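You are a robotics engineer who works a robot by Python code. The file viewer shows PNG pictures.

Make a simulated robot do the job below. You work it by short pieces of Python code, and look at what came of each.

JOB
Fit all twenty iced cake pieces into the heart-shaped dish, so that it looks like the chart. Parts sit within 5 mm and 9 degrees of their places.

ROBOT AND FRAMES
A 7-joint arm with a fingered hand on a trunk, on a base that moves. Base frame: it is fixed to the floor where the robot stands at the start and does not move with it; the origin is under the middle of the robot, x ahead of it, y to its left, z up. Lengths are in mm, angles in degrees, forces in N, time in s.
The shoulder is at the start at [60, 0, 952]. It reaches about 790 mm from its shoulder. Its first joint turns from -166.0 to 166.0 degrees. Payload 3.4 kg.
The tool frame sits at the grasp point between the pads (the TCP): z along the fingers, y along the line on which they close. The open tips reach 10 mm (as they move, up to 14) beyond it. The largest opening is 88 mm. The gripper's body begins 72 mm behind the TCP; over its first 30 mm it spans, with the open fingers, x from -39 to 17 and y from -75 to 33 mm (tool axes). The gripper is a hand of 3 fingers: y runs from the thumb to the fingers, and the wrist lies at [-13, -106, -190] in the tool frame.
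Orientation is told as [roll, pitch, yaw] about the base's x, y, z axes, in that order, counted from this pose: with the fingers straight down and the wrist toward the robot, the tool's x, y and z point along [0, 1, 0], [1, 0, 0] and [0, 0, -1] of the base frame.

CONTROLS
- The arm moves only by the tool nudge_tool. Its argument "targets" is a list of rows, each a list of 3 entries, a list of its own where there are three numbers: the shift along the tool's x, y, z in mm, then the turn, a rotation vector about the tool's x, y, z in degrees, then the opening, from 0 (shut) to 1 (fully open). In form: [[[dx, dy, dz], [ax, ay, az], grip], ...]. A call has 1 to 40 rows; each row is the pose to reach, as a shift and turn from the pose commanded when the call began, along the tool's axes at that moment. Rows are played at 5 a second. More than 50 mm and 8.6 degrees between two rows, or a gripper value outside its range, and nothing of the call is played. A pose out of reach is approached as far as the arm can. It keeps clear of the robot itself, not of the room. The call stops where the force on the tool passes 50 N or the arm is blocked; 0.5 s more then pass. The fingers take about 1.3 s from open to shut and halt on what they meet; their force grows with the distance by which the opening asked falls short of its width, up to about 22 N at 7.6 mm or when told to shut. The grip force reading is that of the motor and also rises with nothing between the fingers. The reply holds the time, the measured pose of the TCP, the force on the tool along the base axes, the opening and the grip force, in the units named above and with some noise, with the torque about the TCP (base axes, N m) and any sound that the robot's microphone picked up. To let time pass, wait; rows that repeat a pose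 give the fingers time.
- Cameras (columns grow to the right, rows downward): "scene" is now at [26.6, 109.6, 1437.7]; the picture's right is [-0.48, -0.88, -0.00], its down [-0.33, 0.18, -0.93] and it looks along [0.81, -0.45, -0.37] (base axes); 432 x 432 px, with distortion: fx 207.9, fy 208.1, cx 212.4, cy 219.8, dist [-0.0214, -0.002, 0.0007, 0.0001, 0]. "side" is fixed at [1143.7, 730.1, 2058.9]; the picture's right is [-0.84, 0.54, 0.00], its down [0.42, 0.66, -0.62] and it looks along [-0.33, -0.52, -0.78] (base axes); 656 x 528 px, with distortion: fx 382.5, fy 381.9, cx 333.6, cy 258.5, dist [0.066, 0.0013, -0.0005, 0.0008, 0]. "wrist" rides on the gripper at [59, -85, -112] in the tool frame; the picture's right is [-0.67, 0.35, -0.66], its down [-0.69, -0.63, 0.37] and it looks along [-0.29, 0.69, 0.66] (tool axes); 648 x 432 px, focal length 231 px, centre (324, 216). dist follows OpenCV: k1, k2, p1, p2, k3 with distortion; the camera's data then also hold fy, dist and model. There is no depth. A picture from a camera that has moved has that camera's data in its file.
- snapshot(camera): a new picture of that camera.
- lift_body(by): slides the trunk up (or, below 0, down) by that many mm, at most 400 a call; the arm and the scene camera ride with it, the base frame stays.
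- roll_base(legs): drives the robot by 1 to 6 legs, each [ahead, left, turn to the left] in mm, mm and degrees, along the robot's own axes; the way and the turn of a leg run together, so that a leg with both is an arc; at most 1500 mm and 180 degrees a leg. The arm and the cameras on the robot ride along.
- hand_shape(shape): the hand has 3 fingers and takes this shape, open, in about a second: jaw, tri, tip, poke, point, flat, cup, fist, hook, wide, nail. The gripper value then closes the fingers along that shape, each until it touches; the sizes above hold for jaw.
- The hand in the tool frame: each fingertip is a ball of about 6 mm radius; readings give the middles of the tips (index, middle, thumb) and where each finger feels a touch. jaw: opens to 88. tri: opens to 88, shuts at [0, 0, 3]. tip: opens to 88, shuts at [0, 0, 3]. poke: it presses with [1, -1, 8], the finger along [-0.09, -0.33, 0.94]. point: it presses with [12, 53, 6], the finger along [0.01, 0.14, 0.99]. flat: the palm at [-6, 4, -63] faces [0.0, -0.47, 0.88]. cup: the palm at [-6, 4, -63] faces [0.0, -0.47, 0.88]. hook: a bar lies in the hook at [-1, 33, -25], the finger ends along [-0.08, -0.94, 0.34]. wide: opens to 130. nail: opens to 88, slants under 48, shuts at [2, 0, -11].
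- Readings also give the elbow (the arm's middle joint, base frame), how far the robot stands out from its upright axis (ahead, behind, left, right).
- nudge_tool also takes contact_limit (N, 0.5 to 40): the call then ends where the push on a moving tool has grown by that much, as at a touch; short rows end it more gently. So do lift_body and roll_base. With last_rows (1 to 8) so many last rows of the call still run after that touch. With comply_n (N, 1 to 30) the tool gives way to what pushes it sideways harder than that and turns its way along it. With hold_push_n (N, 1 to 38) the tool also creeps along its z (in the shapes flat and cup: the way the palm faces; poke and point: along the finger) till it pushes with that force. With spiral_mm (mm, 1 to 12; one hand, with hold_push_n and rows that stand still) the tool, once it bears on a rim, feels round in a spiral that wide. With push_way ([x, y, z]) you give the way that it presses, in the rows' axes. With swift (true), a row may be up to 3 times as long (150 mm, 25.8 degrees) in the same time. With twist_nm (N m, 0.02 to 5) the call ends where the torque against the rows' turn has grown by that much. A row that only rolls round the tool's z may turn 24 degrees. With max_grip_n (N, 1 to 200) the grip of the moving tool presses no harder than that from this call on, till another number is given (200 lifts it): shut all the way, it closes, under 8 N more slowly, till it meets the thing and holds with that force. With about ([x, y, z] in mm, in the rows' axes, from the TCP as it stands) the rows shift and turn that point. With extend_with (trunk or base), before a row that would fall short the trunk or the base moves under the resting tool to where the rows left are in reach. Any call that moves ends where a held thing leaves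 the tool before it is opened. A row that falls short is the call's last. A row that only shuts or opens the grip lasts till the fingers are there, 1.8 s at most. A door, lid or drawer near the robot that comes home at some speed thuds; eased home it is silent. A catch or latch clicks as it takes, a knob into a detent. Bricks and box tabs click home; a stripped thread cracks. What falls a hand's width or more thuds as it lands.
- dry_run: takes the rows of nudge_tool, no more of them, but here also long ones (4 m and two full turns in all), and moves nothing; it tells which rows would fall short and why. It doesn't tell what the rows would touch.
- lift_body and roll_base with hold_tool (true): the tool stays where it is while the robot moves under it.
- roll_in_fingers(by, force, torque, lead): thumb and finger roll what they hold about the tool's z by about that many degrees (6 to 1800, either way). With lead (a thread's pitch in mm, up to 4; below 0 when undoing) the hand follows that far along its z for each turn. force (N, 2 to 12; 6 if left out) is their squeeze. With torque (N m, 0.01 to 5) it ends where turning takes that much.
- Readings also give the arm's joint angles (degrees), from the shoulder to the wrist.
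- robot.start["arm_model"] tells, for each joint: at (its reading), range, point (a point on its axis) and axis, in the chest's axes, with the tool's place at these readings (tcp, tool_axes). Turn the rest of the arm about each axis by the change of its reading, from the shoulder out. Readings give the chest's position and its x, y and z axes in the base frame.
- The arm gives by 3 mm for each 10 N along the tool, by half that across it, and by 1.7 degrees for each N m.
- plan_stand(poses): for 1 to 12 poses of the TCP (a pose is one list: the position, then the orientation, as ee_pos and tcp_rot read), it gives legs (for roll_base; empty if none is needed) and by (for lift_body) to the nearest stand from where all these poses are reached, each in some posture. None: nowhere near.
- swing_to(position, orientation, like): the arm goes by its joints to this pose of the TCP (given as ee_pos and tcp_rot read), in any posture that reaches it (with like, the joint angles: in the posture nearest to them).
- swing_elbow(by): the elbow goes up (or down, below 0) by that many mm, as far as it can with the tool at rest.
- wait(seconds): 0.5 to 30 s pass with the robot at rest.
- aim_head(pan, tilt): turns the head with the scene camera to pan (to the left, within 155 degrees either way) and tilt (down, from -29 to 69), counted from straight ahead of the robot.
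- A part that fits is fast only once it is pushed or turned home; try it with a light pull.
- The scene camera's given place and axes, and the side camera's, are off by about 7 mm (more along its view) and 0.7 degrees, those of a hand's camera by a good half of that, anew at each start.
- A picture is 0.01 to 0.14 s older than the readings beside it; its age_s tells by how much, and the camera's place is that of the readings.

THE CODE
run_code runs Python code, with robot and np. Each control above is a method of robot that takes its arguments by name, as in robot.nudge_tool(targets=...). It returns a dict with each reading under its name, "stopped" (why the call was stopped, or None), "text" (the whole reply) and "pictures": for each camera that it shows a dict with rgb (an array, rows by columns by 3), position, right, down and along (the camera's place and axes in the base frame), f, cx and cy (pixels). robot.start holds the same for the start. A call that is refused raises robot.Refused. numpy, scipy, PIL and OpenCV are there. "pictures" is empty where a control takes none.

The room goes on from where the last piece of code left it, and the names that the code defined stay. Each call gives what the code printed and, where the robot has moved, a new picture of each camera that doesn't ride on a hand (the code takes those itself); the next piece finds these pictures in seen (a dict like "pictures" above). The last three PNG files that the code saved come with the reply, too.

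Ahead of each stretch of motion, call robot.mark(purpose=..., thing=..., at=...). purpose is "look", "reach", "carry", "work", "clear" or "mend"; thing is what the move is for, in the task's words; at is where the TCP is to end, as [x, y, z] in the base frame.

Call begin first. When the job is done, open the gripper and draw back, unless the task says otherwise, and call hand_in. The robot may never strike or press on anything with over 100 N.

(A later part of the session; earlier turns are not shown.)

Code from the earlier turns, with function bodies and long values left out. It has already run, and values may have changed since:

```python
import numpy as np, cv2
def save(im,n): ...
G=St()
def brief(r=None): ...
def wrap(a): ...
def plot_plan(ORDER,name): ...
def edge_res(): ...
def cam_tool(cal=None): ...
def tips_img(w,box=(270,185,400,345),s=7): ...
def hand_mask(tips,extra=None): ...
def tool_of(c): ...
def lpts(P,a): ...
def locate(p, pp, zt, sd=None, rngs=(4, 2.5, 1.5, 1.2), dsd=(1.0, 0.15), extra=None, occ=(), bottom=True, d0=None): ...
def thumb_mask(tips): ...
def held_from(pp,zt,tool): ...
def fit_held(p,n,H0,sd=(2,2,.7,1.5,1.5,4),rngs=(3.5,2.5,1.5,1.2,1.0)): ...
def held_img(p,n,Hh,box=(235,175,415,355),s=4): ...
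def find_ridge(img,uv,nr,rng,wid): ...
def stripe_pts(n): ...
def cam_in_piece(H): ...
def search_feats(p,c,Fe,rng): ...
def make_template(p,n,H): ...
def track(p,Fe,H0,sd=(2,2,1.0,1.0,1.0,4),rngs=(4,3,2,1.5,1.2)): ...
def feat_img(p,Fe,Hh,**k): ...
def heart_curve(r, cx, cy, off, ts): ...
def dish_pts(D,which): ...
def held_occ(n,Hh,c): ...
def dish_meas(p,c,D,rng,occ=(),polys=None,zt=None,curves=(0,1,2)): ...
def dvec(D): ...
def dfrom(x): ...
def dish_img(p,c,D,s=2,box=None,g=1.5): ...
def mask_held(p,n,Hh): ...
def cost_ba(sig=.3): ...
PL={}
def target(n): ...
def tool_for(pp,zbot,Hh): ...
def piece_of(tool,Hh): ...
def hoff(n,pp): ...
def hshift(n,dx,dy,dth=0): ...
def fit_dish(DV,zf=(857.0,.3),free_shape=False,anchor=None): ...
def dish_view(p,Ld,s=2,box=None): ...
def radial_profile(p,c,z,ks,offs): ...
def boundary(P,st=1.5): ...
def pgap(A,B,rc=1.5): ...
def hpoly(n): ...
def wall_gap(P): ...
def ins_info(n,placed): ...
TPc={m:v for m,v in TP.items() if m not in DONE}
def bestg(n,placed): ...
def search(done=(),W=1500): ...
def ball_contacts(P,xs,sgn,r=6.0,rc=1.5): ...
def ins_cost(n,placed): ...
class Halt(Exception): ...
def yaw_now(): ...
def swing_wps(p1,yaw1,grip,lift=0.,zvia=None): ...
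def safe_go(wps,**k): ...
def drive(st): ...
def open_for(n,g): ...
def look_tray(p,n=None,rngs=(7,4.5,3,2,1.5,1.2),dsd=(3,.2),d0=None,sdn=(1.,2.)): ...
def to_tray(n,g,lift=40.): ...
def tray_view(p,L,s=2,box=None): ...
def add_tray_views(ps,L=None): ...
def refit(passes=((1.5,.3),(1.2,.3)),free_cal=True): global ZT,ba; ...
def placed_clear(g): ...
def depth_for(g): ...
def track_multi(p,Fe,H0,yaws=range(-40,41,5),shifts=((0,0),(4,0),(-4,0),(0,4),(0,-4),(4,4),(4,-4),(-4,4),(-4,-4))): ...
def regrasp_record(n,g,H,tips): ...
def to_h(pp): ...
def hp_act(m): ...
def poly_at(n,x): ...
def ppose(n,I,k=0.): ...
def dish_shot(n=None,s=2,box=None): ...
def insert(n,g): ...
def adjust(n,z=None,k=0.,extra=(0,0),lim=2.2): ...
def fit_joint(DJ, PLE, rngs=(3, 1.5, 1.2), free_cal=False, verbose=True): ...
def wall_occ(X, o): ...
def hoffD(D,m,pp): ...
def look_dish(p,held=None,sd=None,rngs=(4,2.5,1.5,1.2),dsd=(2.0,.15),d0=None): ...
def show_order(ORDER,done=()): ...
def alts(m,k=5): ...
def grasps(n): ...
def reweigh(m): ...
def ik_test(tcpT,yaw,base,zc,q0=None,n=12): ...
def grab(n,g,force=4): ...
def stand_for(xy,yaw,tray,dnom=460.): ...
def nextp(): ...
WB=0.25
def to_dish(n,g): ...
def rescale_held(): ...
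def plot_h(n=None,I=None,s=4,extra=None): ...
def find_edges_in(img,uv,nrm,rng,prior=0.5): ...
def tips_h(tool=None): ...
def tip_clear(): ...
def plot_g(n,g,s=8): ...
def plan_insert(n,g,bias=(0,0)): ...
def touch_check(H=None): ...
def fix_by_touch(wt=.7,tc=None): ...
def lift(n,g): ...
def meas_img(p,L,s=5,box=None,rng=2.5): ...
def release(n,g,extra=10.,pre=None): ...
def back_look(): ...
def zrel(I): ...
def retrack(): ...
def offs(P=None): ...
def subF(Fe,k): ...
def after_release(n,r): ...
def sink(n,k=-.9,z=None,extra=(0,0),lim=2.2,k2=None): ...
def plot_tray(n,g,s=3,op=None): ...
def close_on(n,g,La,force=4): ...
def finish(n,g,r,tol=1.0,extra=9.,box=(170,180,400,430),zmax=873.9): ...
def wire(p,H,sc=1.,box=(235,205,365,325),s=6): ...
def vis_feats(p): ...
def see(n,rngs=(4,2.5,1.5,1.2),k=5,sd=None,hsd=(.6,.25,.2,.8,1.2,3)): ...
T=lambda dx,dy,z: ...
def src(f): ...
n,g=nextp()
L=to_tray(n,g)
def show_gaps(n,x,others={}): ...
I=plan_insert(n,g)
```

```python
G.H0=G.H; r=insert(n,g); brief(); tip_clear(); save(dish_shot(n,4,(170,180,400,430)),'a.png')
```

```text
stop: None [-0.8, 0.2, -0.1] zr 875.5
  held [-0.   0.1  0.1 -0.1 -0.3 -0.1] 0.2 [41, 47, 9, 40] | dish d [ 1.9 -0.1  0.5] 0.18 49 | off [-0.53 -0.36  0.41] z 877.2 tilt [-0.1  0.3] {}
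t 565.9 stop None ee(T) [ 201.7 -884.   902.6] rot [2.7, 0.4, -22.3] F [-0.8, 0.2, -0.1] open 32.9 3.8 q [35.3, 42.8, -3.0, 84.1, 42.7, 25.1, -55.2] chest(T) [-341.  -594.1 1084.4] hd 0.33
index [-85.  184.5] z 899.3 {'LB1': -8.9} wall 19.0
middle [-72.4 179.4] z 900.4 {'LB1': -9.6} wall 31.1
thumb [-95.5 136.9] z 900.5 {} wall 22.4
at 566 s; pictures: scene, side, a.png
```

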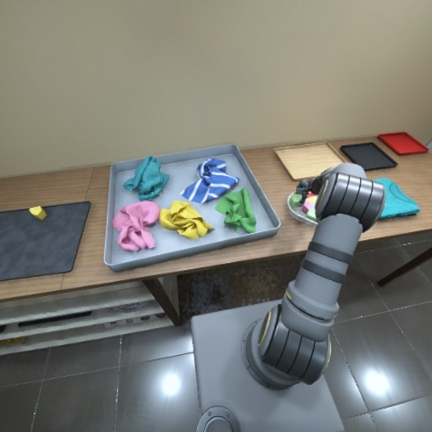

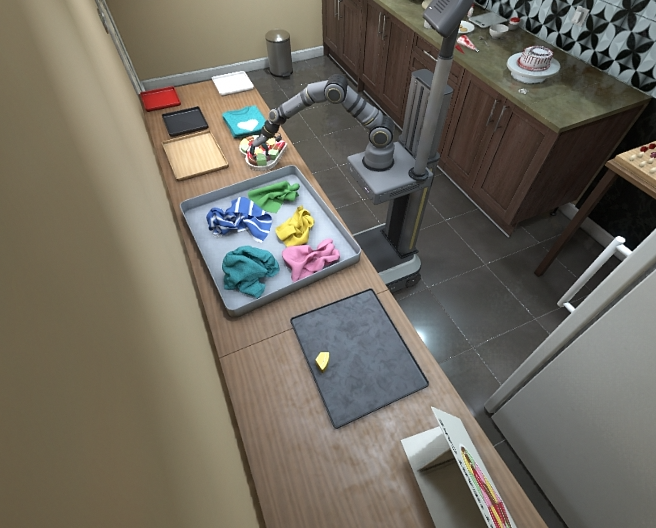

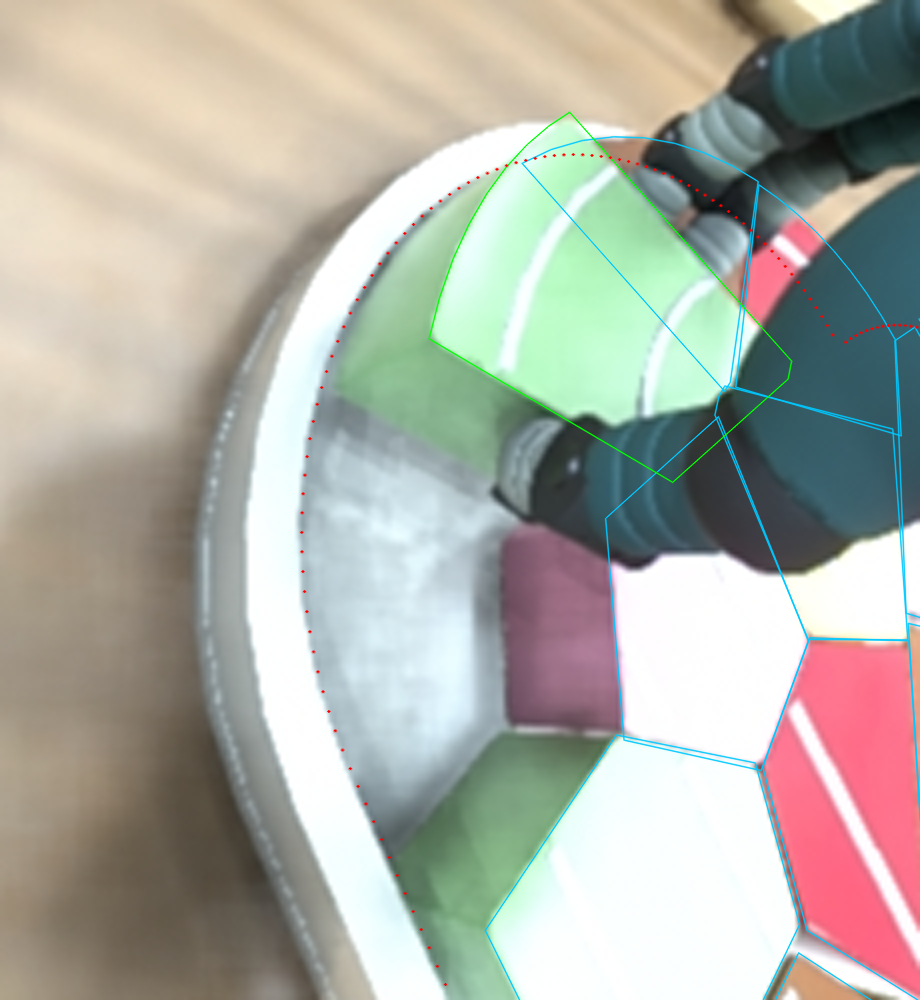

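```python
r=sink(n,k=-.4,z=873.7); brief(); tip_clear(); print(r.get('touch')); save(dish_shot(n,4,(170,180,400,430)),'a.png')
```

```text
stop: None [-0.9, 0.1, 0.1] zr 873.7
  held [-0.6 -0.3  0.1 -0.1  0.1 -1.7] 0.19 [39, 49, 6, 40] | dish d [ 1.   0.  -0.1] 0.19 50 | off [ 2.16 -0.1   1.46] z 874.7 tilt [-0.5 -0.6] {}
t 567.0 stop None ee(T) [ 202.  -886.8  901.4] rot [3.3, 0.4, -22.9] F [-0.9, 0.1, 0.1] open 33.6 3.9 q [35.6, 43.6, -2.9, 83.4, 43.0, 25.2, -55.0] chest(T) [-341.  -594.  1084.4] hd 0.33
index [-82.3 185.2] z 896.7 {'LB1': -10.7} wall 20.3
middle [-69.7 179.9] z 897.8 {'LB1': -11.3} wall 32.2
thumb [-92.1 137.3] z 898.7 {} wall 25.8
[[5.6, 19.3, 3.8], [-9.4, 16.9, 2.9], [0.1, -21.4, 2.5]]
at 567 s; pictures: scene, side, a.png
```

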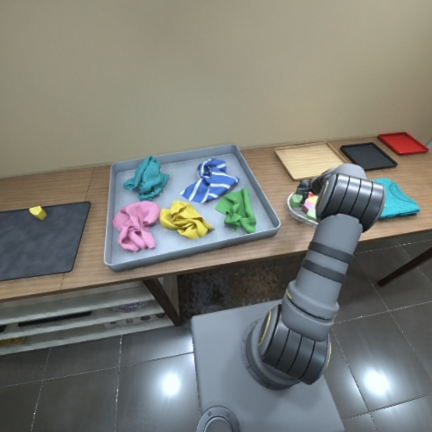

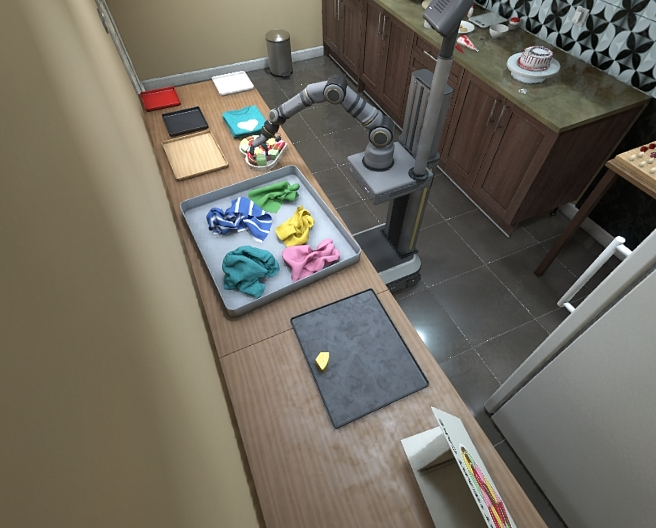

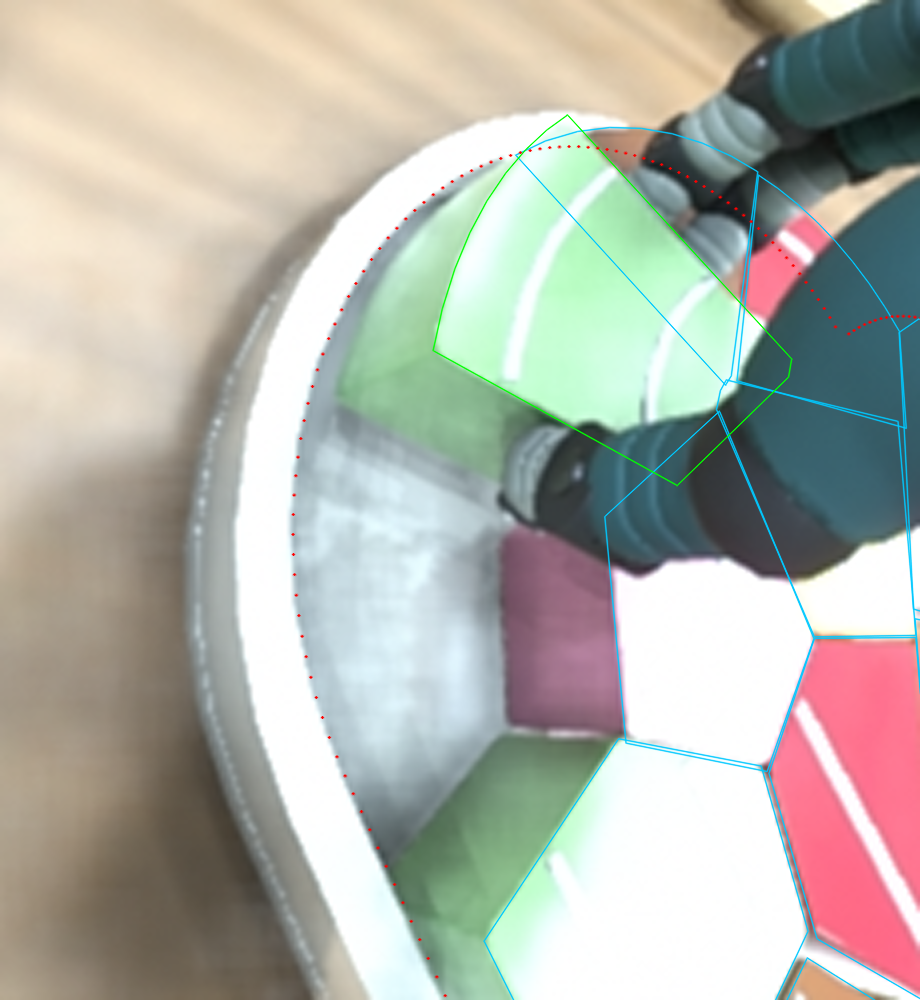

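```python
release(n,g,extra=9.,pre=np.array([-.6,0,-.8])); print(offs()); save(dish_shot(None,4,(170,180,400,430)),'a.png')
```

```text
released LG1 touch [None, [-12.7, 25.2, 8.9], None] track [ 1.89 -1.81 -1.31] off [ 1.92 -1.73 -1.44] z 858.6 tilt [0.1 0.2] 0.15 [0, 51, 0, 39]
{'RP2': [0.3, -1.1, 0.7], 'LR3': [-0.1, -1.1, 0.1], 'RY1': [1.7, 0.4, -2.1], 'RB1': [2.2, -2.0, -0.2], 'RG2': [0.6, -1.5, -0.1], 'LB2': [1.3, -1.5, 0.7], 'RR1': [1.4, 0.6, 2.2], 'RB2': [1.2, -1.6, 1.6], 'RY2': [1.5, -0.8, 1.2], 'RP1': [0.5, -1.7, -0.7], 'RP3': [-0.9, -2.4, 0.9], 'RG1': [1.7, 0.4, -1.0], 'LR2': [2.2, 0.7, 1.8], 'LY1': [0.4, -0.6, 2.4], 'LR1': [2.0, -1.6, 1.0], 'LB1': [2.3, -0.4, 0.2], 'LG2': [1.8, -0.0, 1.4], 'LP1': [2.0, -1.3, 1.3], 'LG1': [1.9, -1.7, -1.4]}
at 569 s; pictures: scene, side, a.png
```

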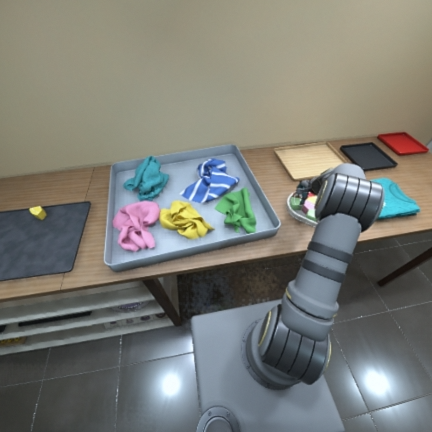

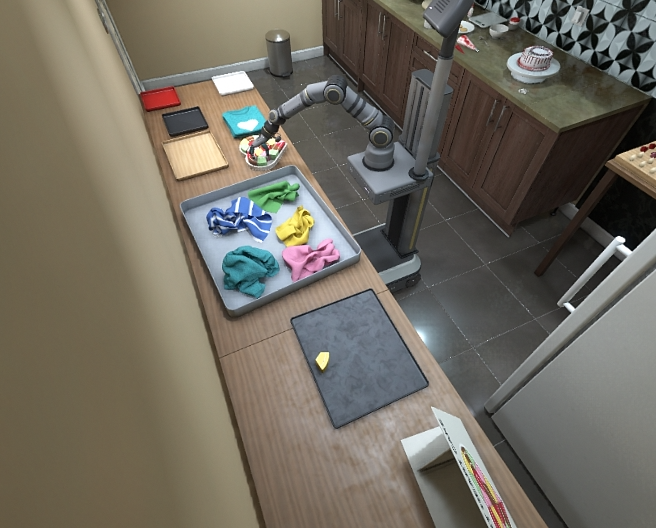

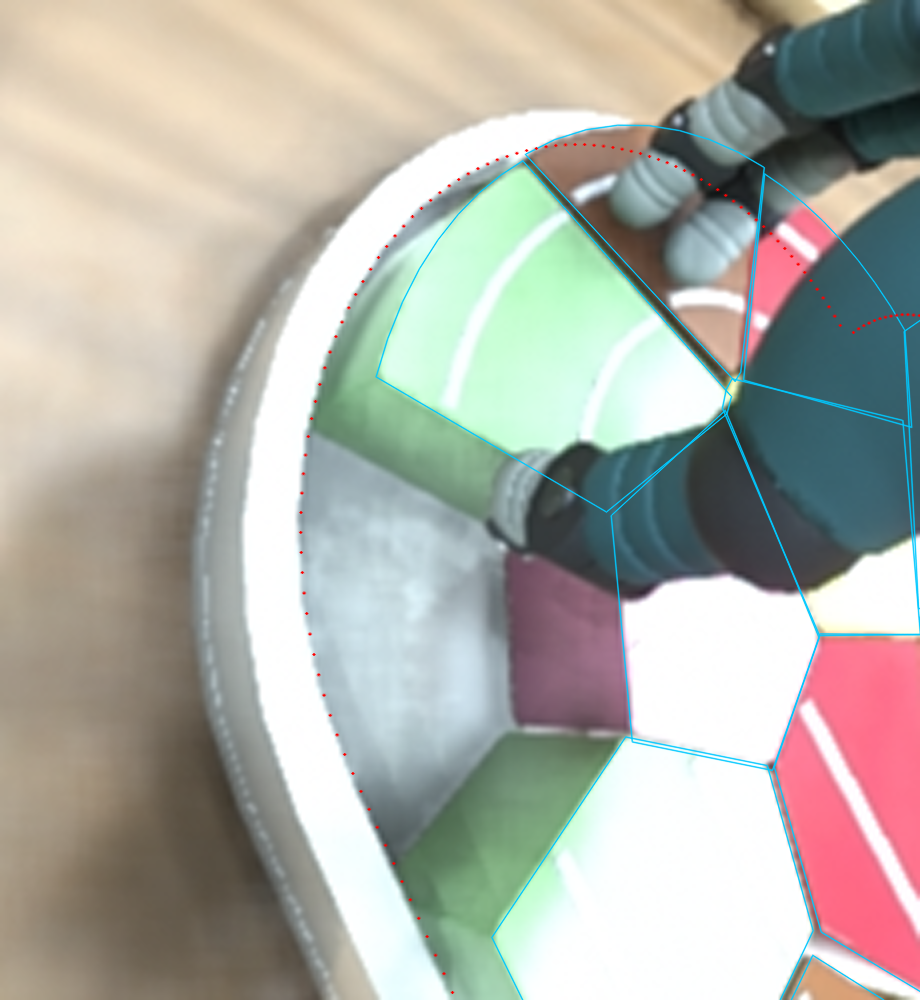

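```python
n,g=nextp(); print(n,{k:(v if not hasattr(v,'shape') else v.round(1)) for k,v in g.items()})
from scipy.optimize import minimize
def mingap(x,wb=0.):
    A=poly_at('LY2',np.array(x,float)); return min([pgap(A,hp_act(m)) for m in ['LG1','LP1','LG2']]+[wall_gap(A)+wb])
for wb in (0,.5,1.):
    best=max((minimize(lambda x:-mingap(x,wb),x0,method='Nelder-Mead',options=dict(initial_simplex=np.array(x0)+np.r_[np.zeros((1,3)),np.eye(3)*.5])) for x0 in [(0,0,0),(.5,-1,0),(0,-1,-1),(0,-1,1)]),key=lambda r:-r.fun)
    print(wb,best.x.round(2),-best.fun,show_gaps('LY2',best.x))
save(plot_g(n,g,5),'c.png')
I=plan_insert(n,g); print(I); save(plot_h(n,I),'a.png')
```

```text
LY2 {'ph': np.float64(21.0), 'c': array([1.3, 1.1]), 'w': np.float64(38.0), 'q': np.float64(8.2), 'ex': array([-0.4,  0.9]), 'ey': array([0.9, 0.4]), 'ang': (-6, -6, -8), 'off': np.float64(-1.0), 'f1': 0.74, 'fa': 8, 'half': np.float64(25.0), 'tips': array([[  4.9,  25. ],
       [ -9.1,  23.7],
       [  0. , -25. ]]), 'tray': {'LB1': 29.47256589469079, 'LP1': 62.04856206992298, 'LR2': 41.747868773143544, 'RP1': 33.615478744062806, 'RP3': 21.706620703882063}, 'dish': {'LB1': 26.301176552133406, 'LR1': 29.593754657753422, 'LG1': 3.3407376312531696, 'LY1': 16.734846990673155, 'LP1': -19.767355994120734, 'LR2': 15.095440614127408, 'LG2': 4.002083748120164, 'LB2': 36.97616427749156}, 'rim': -19.991325712011676, 'yc': np.float64(3.9), 'y0': -53.873449983940475, 'y1': -67.62304960333277, 'tb': 0, 'db': 16, 'base': np.float64(9.9)}
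0 [ 1.17 -1.7   1.45] 0.28418686208905264 {'LG2': np.float64(0.28), 'LP1': np.float64(1.7), 'LG1': np.float64(0.28), 'wall': np.float64(0.28)}
0.5 [ 0.84 -1.79  1.23] 0.46824242909708746 {'LG2': np.float64(0.47), 'LP1': np.float64(2.06), 'LG1': np.float64(0.47), 'wall': np.float64(-0.03)}
1.0 [ 0.52 -1.94  1.38] 0.6529005039484908 {'LG2': np.float64(0.65), 'LP1': np.float64(2.42), 'LG1': np.float64(0.65), 'wall': np.float64(-0.35)}
{'x': array([ 0.56, -1.15,  0.08]), 'e': array([-0.87, -0.5 ]), 'dist': 4.520507223883415, 'mode': 2, 'clear': 2.3, 'fc': np.float64(-19.3), 'rc': np.float64(-24.6), 'ztcp': 902.2, 'mingap': 0.09}
at 569 s; pictures: c.png, a.png
```

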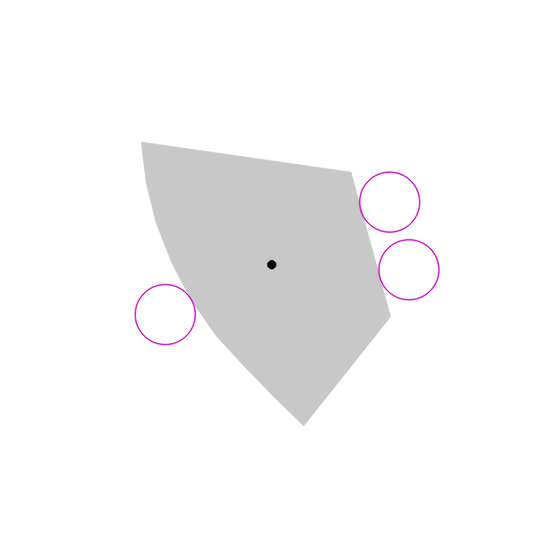

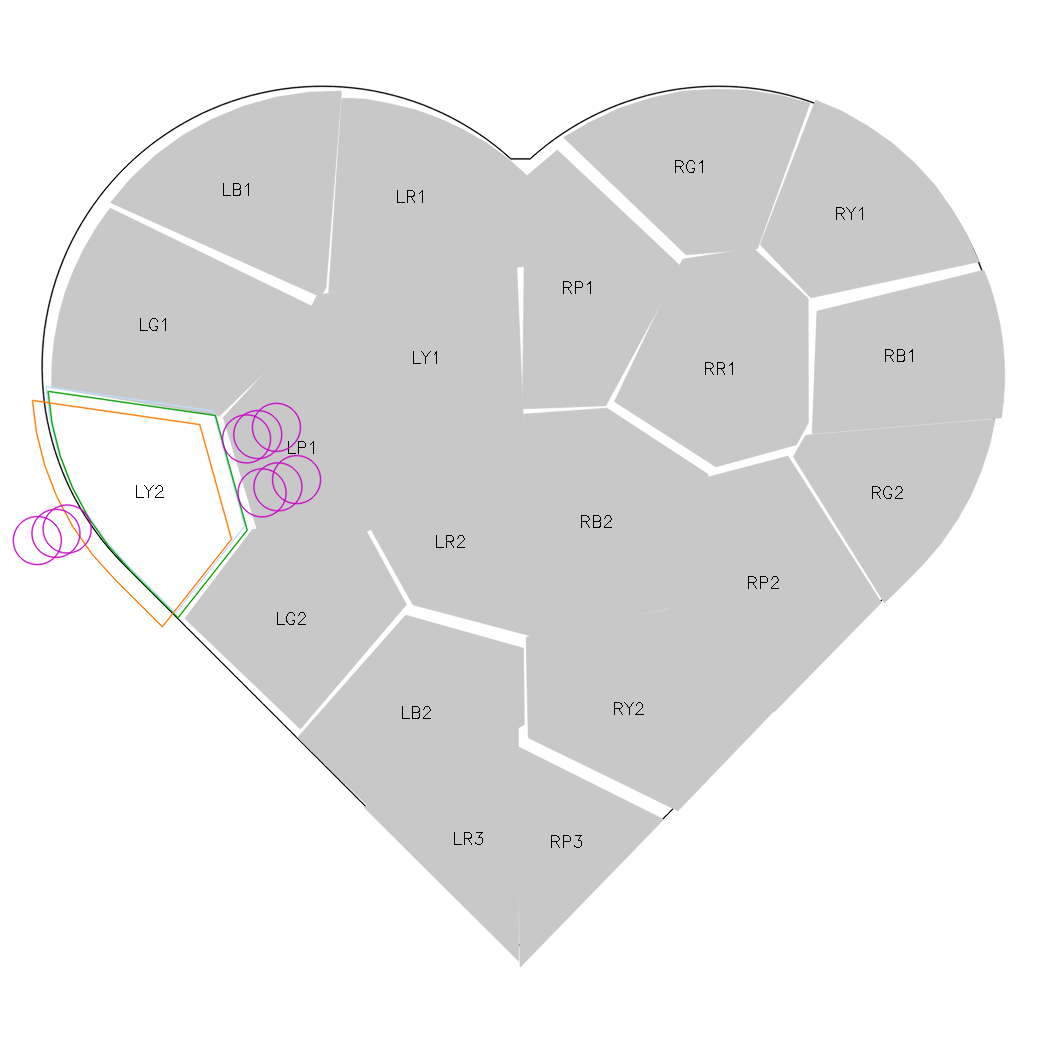

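```python
L=to_tray(n,g); save(tray_view(G.hov,L),'a.png')
```

```text
stand [-252.     31.55] [516.3  25.5 -79.3   3.7]
t 578.3 stop None ee(T) [345.1 174.7 914.7] rot [0.1, 0.0, -61.4] F [0.2, 0.1, -1.2] open 45.9 0.0 q [-54.6, 63.1, -52.6, 67.4, 10.7, 55.3, 75.1] chest(T) [-249.4   30.6 1084.6] hd -0.46
d [0.11 0.33 0.63 0.1  0.08 0.  ] med 0.11 piece [-0.01 -0.04  0.09] [0.95 0.95 0.38] 64 0.113501631196033
at 578 s; pictures: scene, side, a.png
```

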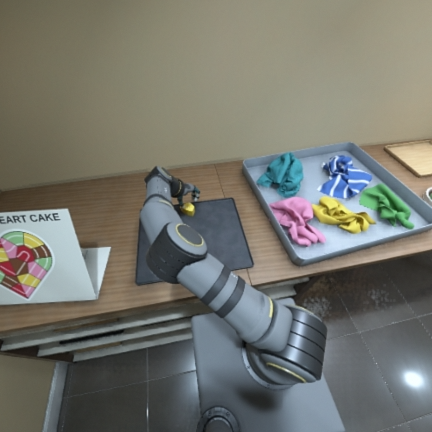

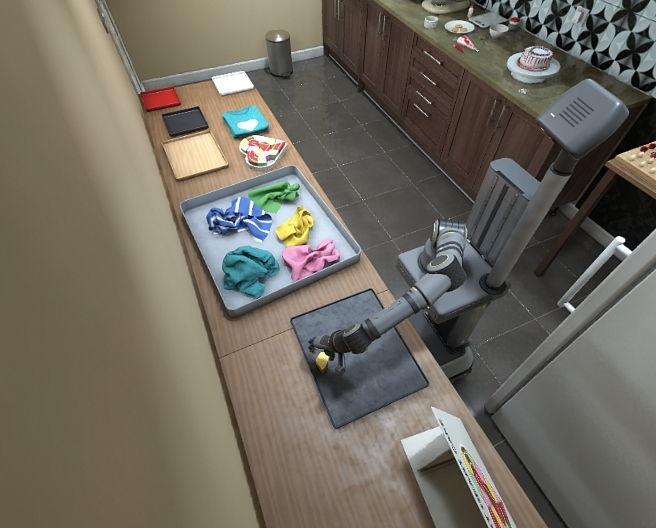

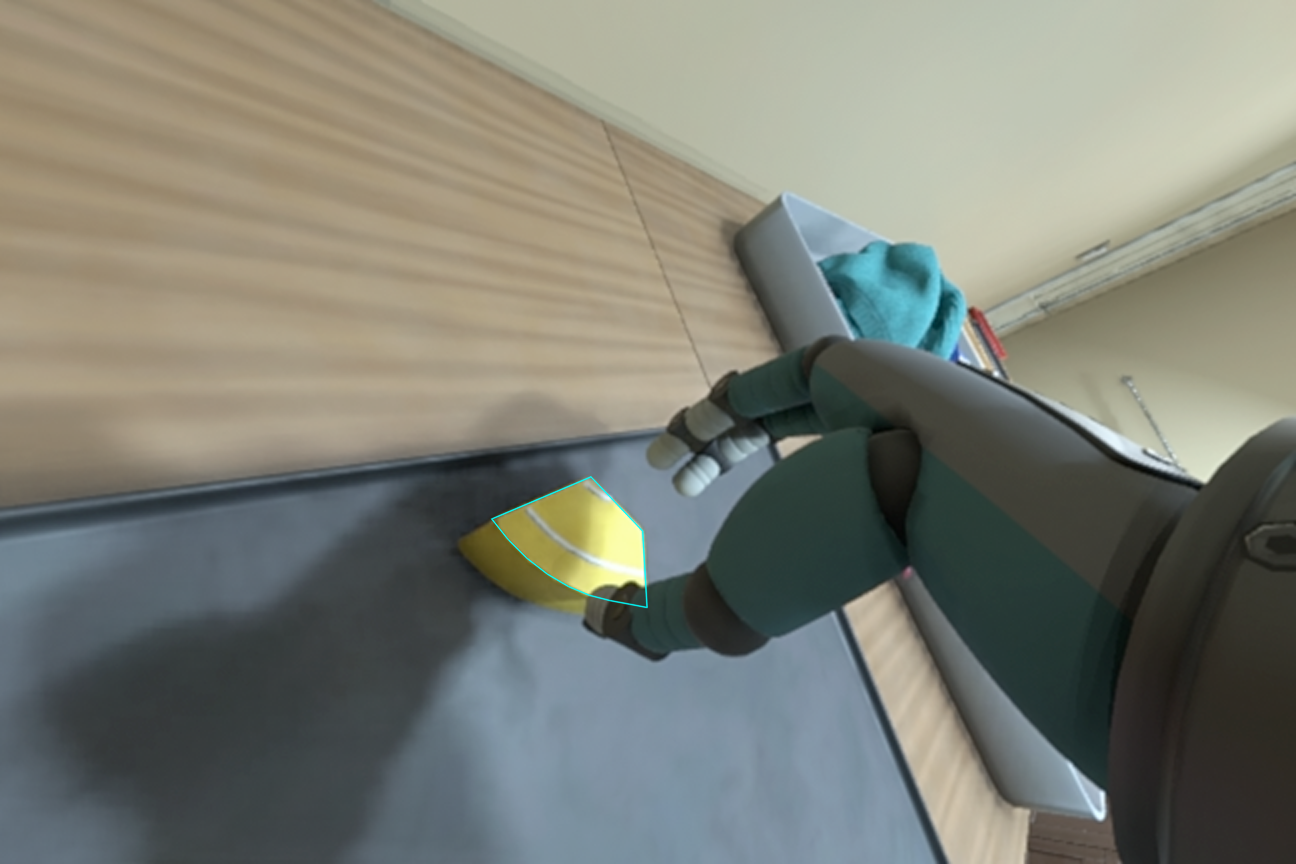

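```python
grab(n,g); lift(n,g)
```

```text
at grasp, error in tool axes [ 0.12 -0.46  0.03] yaw 0.06
closed 31.9 of 38.0 4.6 touch [[6.2, 18.1, 2.9], [-8.9, 16.1, 3.9], [0.7, -18.6, 2.4]] moved [ 0.33 -1.25 -0.11 -0.11 -0.12  0.71] 0.11 [27, 42, 17, 28] [24, 56, 17, 30]
lifted 31.9 3.8 [-0.08  0.07  0.06  0.16 -0.07 -0.39] 0.15 [27, 42, 13, 28] tilt [0.23 0.13] top z in tool -2.3
touch [(-0.17, -4.6), (-0.77, -5.7), (-0.38, -5.3)] shift -0.03
at 583 s; pictures: scene, side, a.png
```

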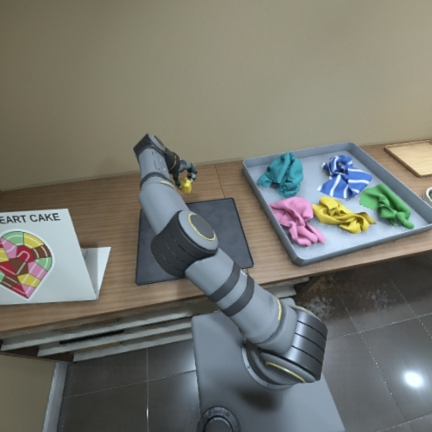

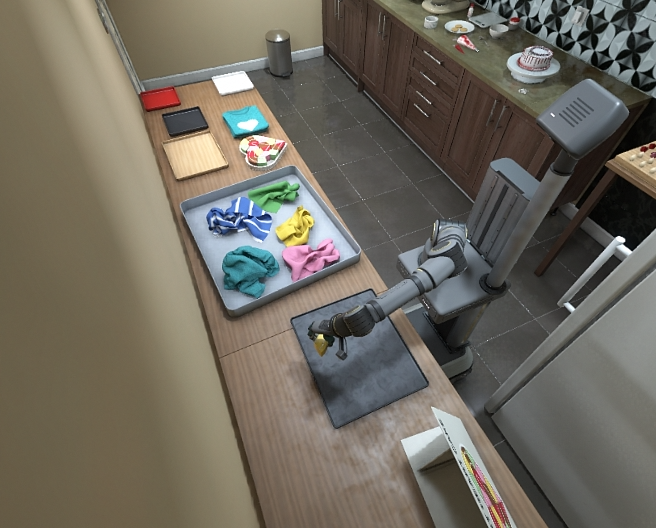

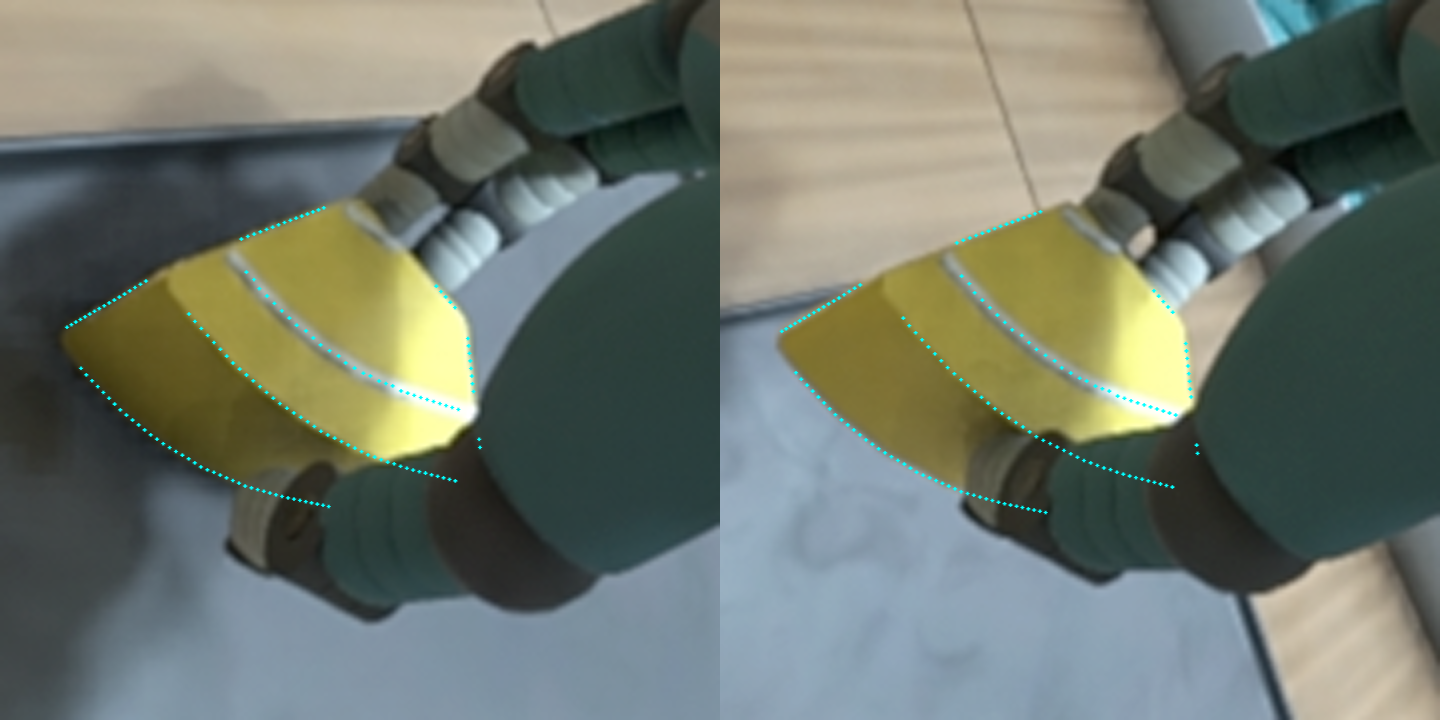

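```python
G.fx=(1.2,-1.6,1.2); to_dish(n,g); G.fx=None; retrack(); save(plot_h(n,G.I),'c.png'); save(dish_shot(n,2),'a.png')
```

```text
{'x': [1.2, -1.6, 1.2], 'e': [-0.94, -0.34], 'dist': 5.33, 'mode': 2, 'clear': 2.0, 'fc': np.float64(-19.5), 'rc': np.float64(-25.1), 'ztcp': 902.2, 'mingap': 0.23}
stand [-294.   -459.26] [468.5 -44.5 -21.7  -1.6] yaw -66
t 590.7 stop None ee(T) [ 154.5 -880.3  923.1] rot [0.1, 0.0, -73.6] F [0.1, 0.4, -0.4] open 31.7 4.6 q [20.4, 45.2, -34.2, 84.8, 20.1, 21.8, 11.2] chest(T) [-294.5 -458.6 1085. ] hd -0.05
  held [ 0.6  0.2  0.  -0.3 -0.1 -1.1] 0.19 [26, 39, 16, 29] | dish d [-0.  -0.2  0.6] 0.14 70 | off [-2.71 -2.54  2.29] z 895.2 tilt [0.  0.3] {'LY1': [0.4, -0.8, -1.1], 'LP1': [-0.7, -0.2, -0.1]}
loose track [ 0.5  0.3  0.2 -0.3 -0.3 -1.1] 0.19 [25, 42, 16, 28] [(0.1, -5.7), (-0.93, -6.0), (-0.16, -4.9)]
at 591 s; pictures: scene, side, c.png, a.png
```

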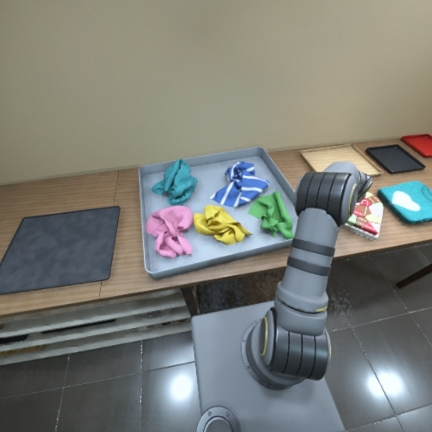

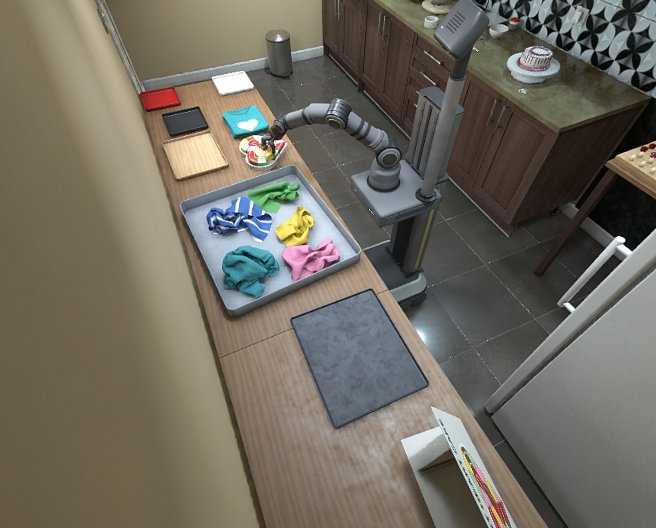

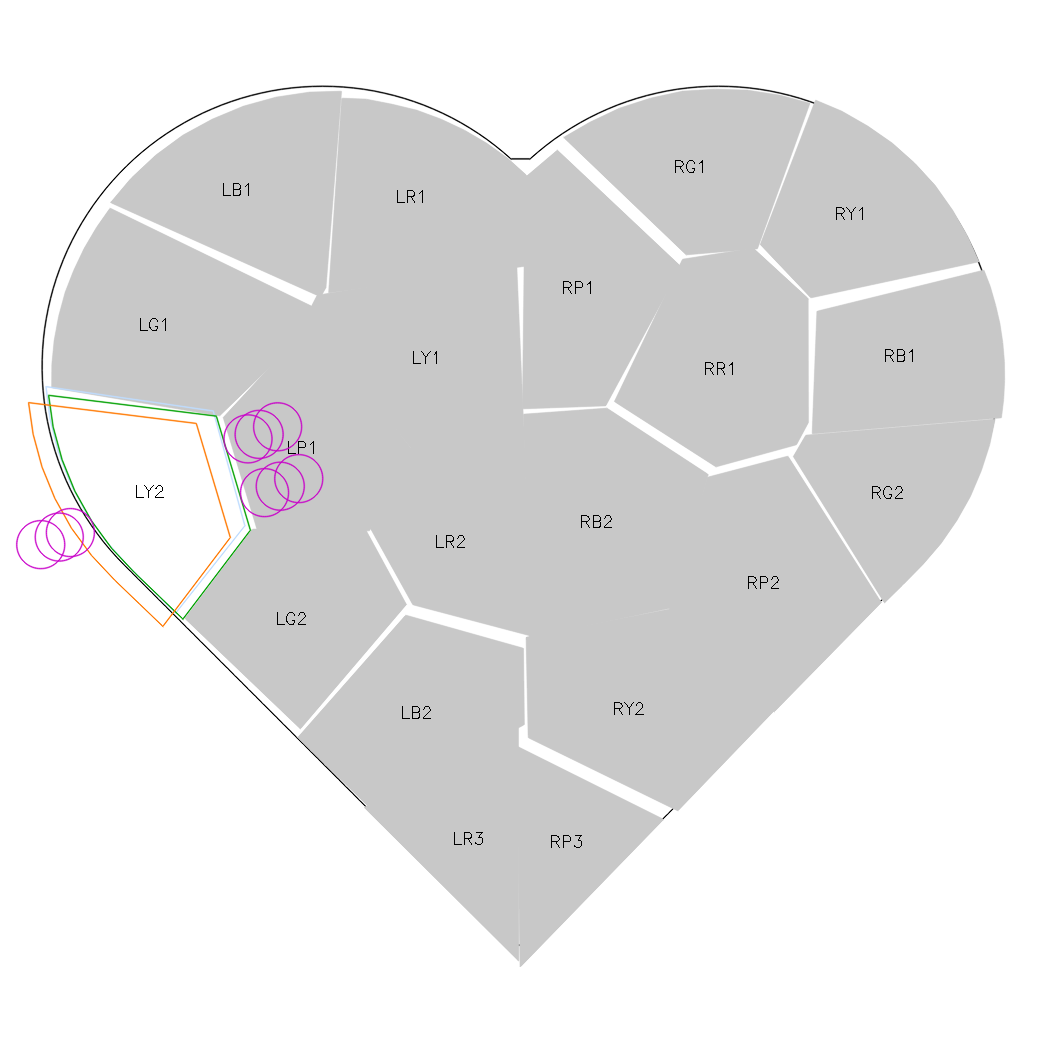

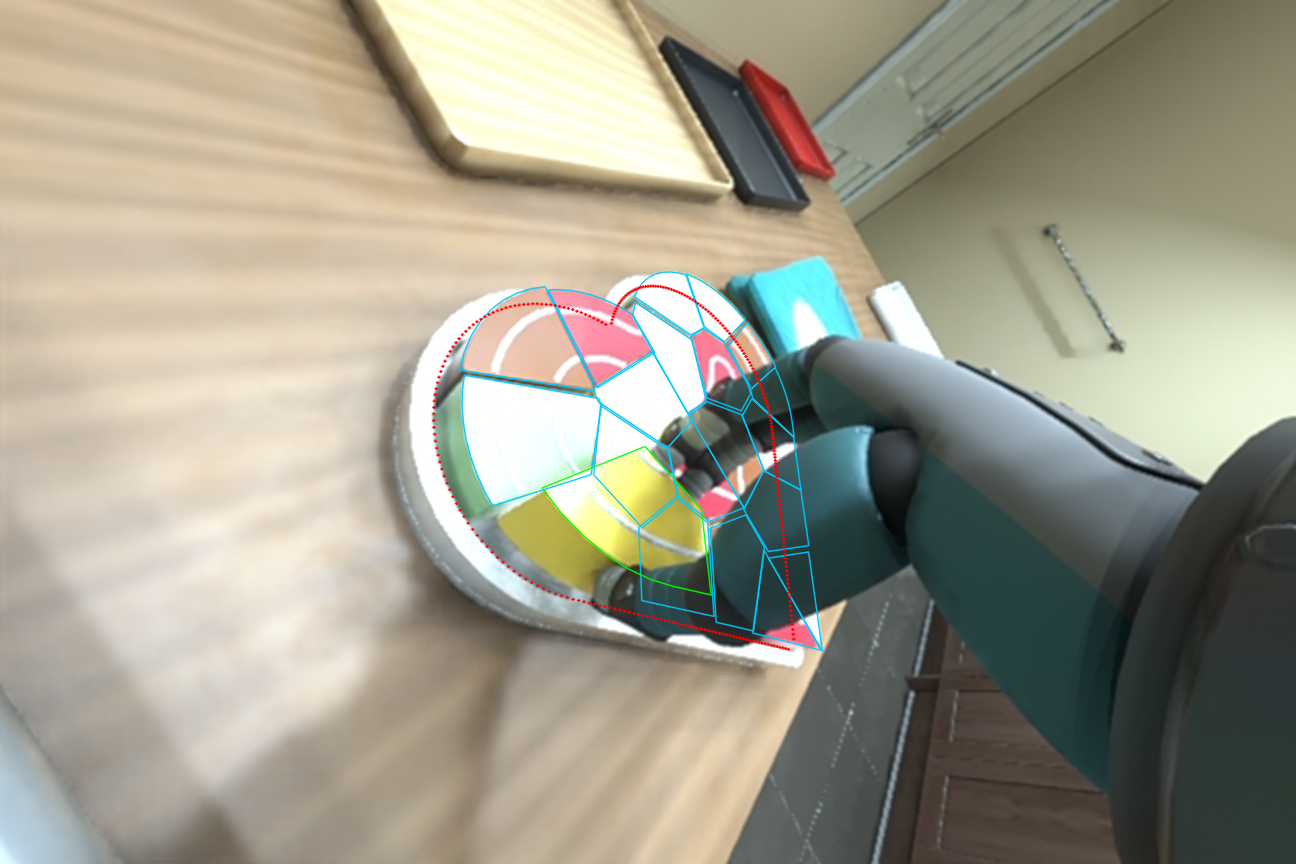

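```python
G.H0=G.H; r=insert(n,g); brief(); tip_clear(); save(dish_shot(n,4,(170,150,420,380)),'a.png')
```

```text
stop: None [0.3, -0.2, -0.6] zr 873.3
  held [ 0.2  0.   0.  -0.2  0.   0. ] 0.16 [26, 44, 16, 28] | dish d [-0.1 -0.6  1.6] 0.13 68 | off [-0.36 -1.4   1.24] z 877.5 tilt [-0.2  0.1] {'LP1': [-0.6, -0.1, -0.1]}
t 592.4 stop None ee(T) [ 155.1 -881.   903.7] rot [0.3, 0.4, -74.6] F [0.3, -0.2, -0.6] open 31.7 3.8 q [21.3, 47.8, -33.4, 83.7, 20.9, 20.9, 12.1] chest(T) [-294.4 -458.6 1085. ] hd -0.05
index [-70.  129.4] z 902.3 {'LP1': -8.2, 'LG1': 2.5} wall 42.0
middle [-66.6 114.8] z 901.4 {'LG2': 1.0, 'LP1': -7.3} wall 34.1
thumb [-111.3  107.4] z 902.6 {} wall -4.3
at 592 s; pictures: scene, side, a.png
```

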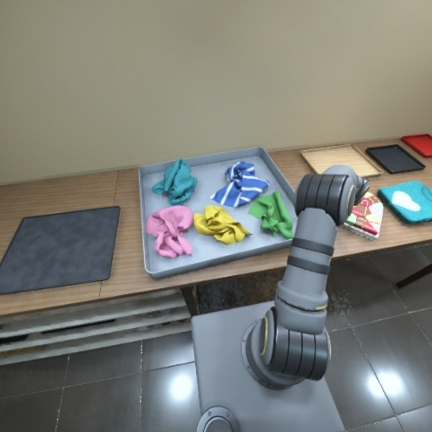

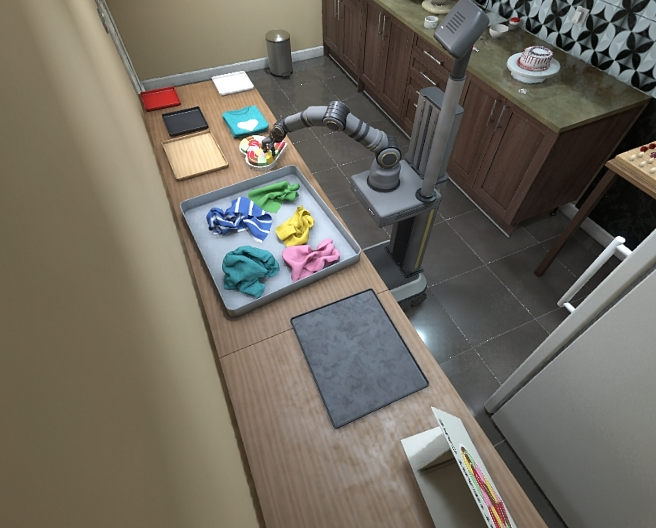

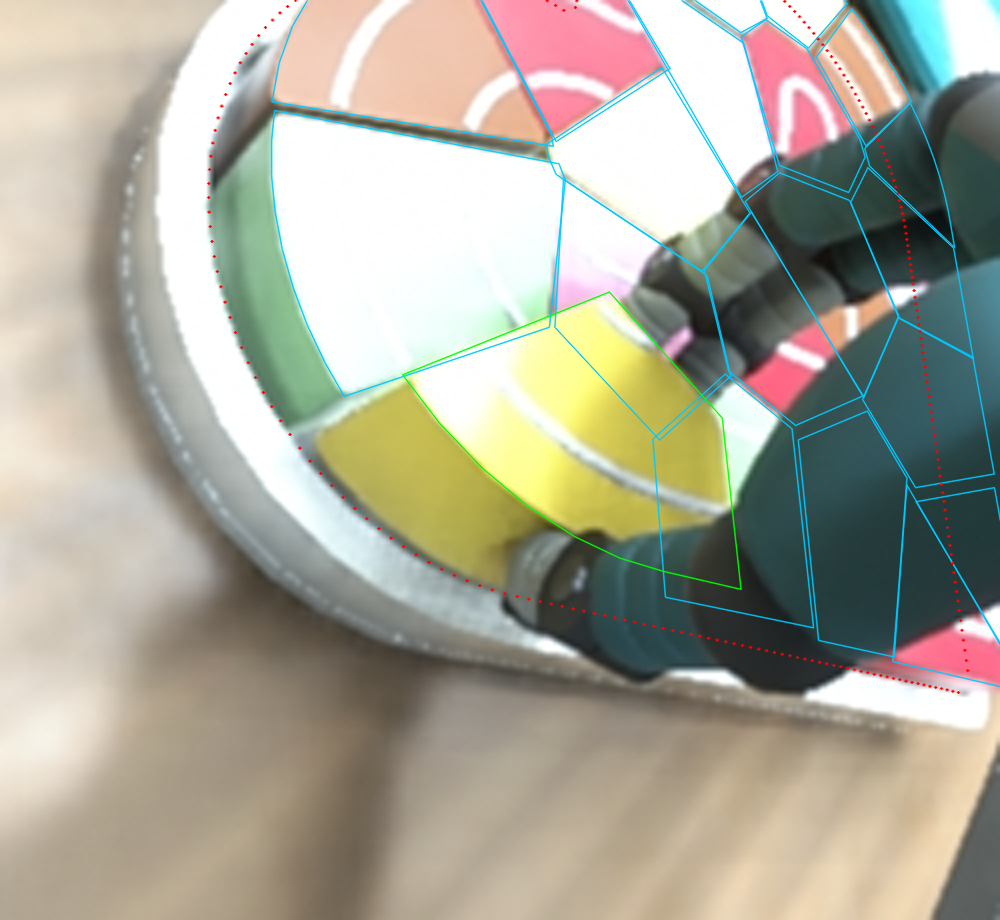

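```python
r=sink(n,k=-.1,z=872.2); brief(); tip_clear(); print(r.get('touch')); save(dish_shot(n,4,(170,150,420,380)),'a.png')
```

```text
stop: None [-0.6, 0.8, 1.1] zr 872.2
  held [ 0.3 -0.   0.  -0.2  0.3 -0. ] 0.15 [0, 44, 7, 28] | dish d [-0.7 -1.  -0.3] 0.13 67 | off [ 1.78 -1.2   1.32] z 872.5 tilt [-0.3 -0.1] {'LY1': [0.3, -0.4, -1.5], 'LP1': [-0.5, -0.2, 0.1]}
t 593.9 stop None ee(T) [ 156.4 -883.9  900.9] rot [0.3, 0.4, -74.6] F [-0.6, 0.8, 1.1] open 31.7 4.1 q [22.0, 48.7, -32.9, 83.1, 21.2, 20.4, 11.9] chest(T) [-294.4 -458.6 1085. ] hd -0.05
index [-67.8 129.6] z 897.2 {'LP1': -10.4, 'LG1': 3.9} wall 43.7
middle [-64.3 114.9] z 896.4 {'LG2': 1.1, 'LP1': -9.5} wall 35.8
thumb [-109.1  107.5] z 897.6 {} wall -2.4
[[6.0, 18.9, 2.6], [-9.0, 17.4, 4.5], [1.5, -18.8, 2.7]]
at 594 s; pictures: scene, side, a.png
```

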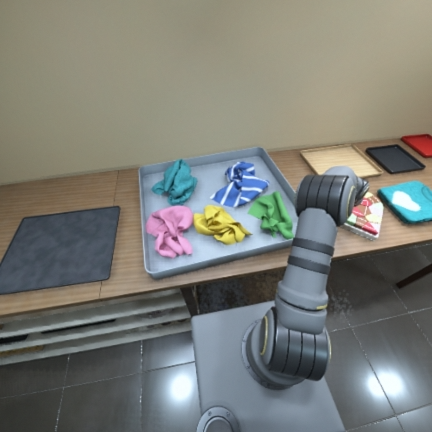

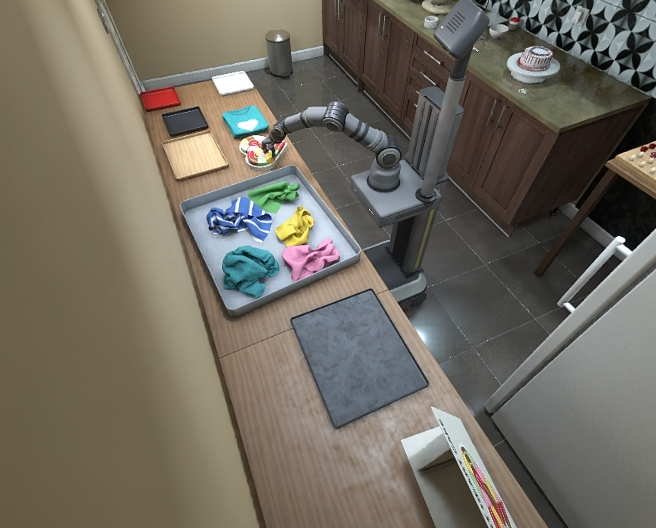

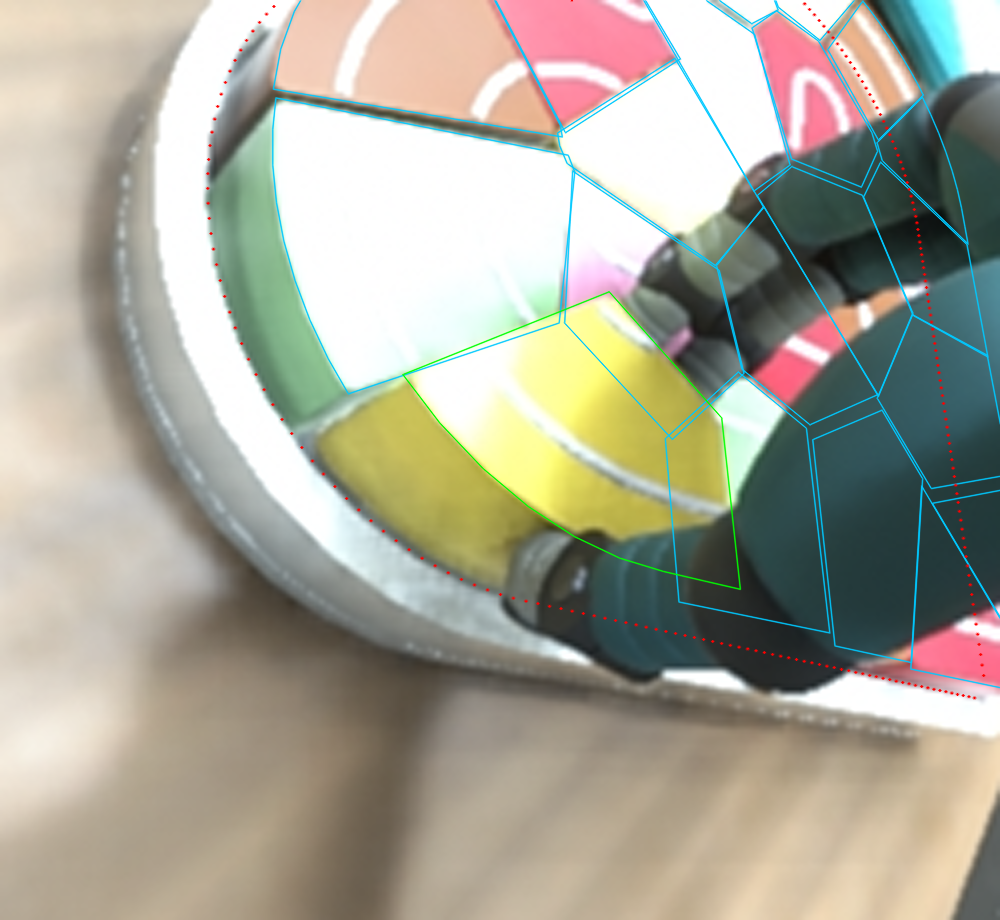

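```python
release(n,g,extra=9.); print(offs()); brief(); save(dish_shot(None,4,(170,130,420,380)),'a.png')
```

```text
released LY2 touch [None, [-9.2, 25.2, 10.0], None] track [ 0.22 -0.46 -2.2 ] off [ 0.49 -0.54 -2.01] z 859.0 tilt [0.  0.9] 0.16 [0, 49, 0, 28]
{'RP2': [0.3, -1.1, 0.7], 'LR3': [-0.3, -1.3, 0.7], 'RY1': [1.9, 0.3, -2.0], 'RB1': [2.2, -2.1, -0.2], 'RG2': [0.6, -1.5, -0.1], 'LB2': [1.3, -1.5, 0.7], 'RR1': [1.3, 0.4, 2.1], 'RB2': [1.2, -1.6, 1.6], 'RY2': [1.5, -0.8, 1.2], 'RP1': [0.5, -1.9, -0.5], 'RP3': [-0.8, -2.5, 1.0], 'RG1': [1.8, 0.4, -1.1], 'LR2': [2.1, 0.6, 1.9], 'LY1': [0.2, -0.4, 1.3], 'LR1': [2.2, -1.8, 0.7], 'LB1': [2.0, -0.3, 0.1], 'LG2': [2.2, -0.5, 1.4], 'LP1': [2.5, -1.8, 1.4], 'LG1': [2.2, -1.8, -1.9], 'LY2': [0.5, -0.5, -2.0]}
t 595.0 stop None ee(T) [ 156.3 -884.   900.9] rot [0.4, 0.3, -74.5] F [0.9, -0.1, 1.0] open 40.4 0.1 q [22.0, 48.7, -32.9, 83.1, 21.2, 20.4, 11.9] chest(T) [-294.5 -458.5 1085. ] hd -0.06
at 595 s; pictures: scene, side, a.png
```

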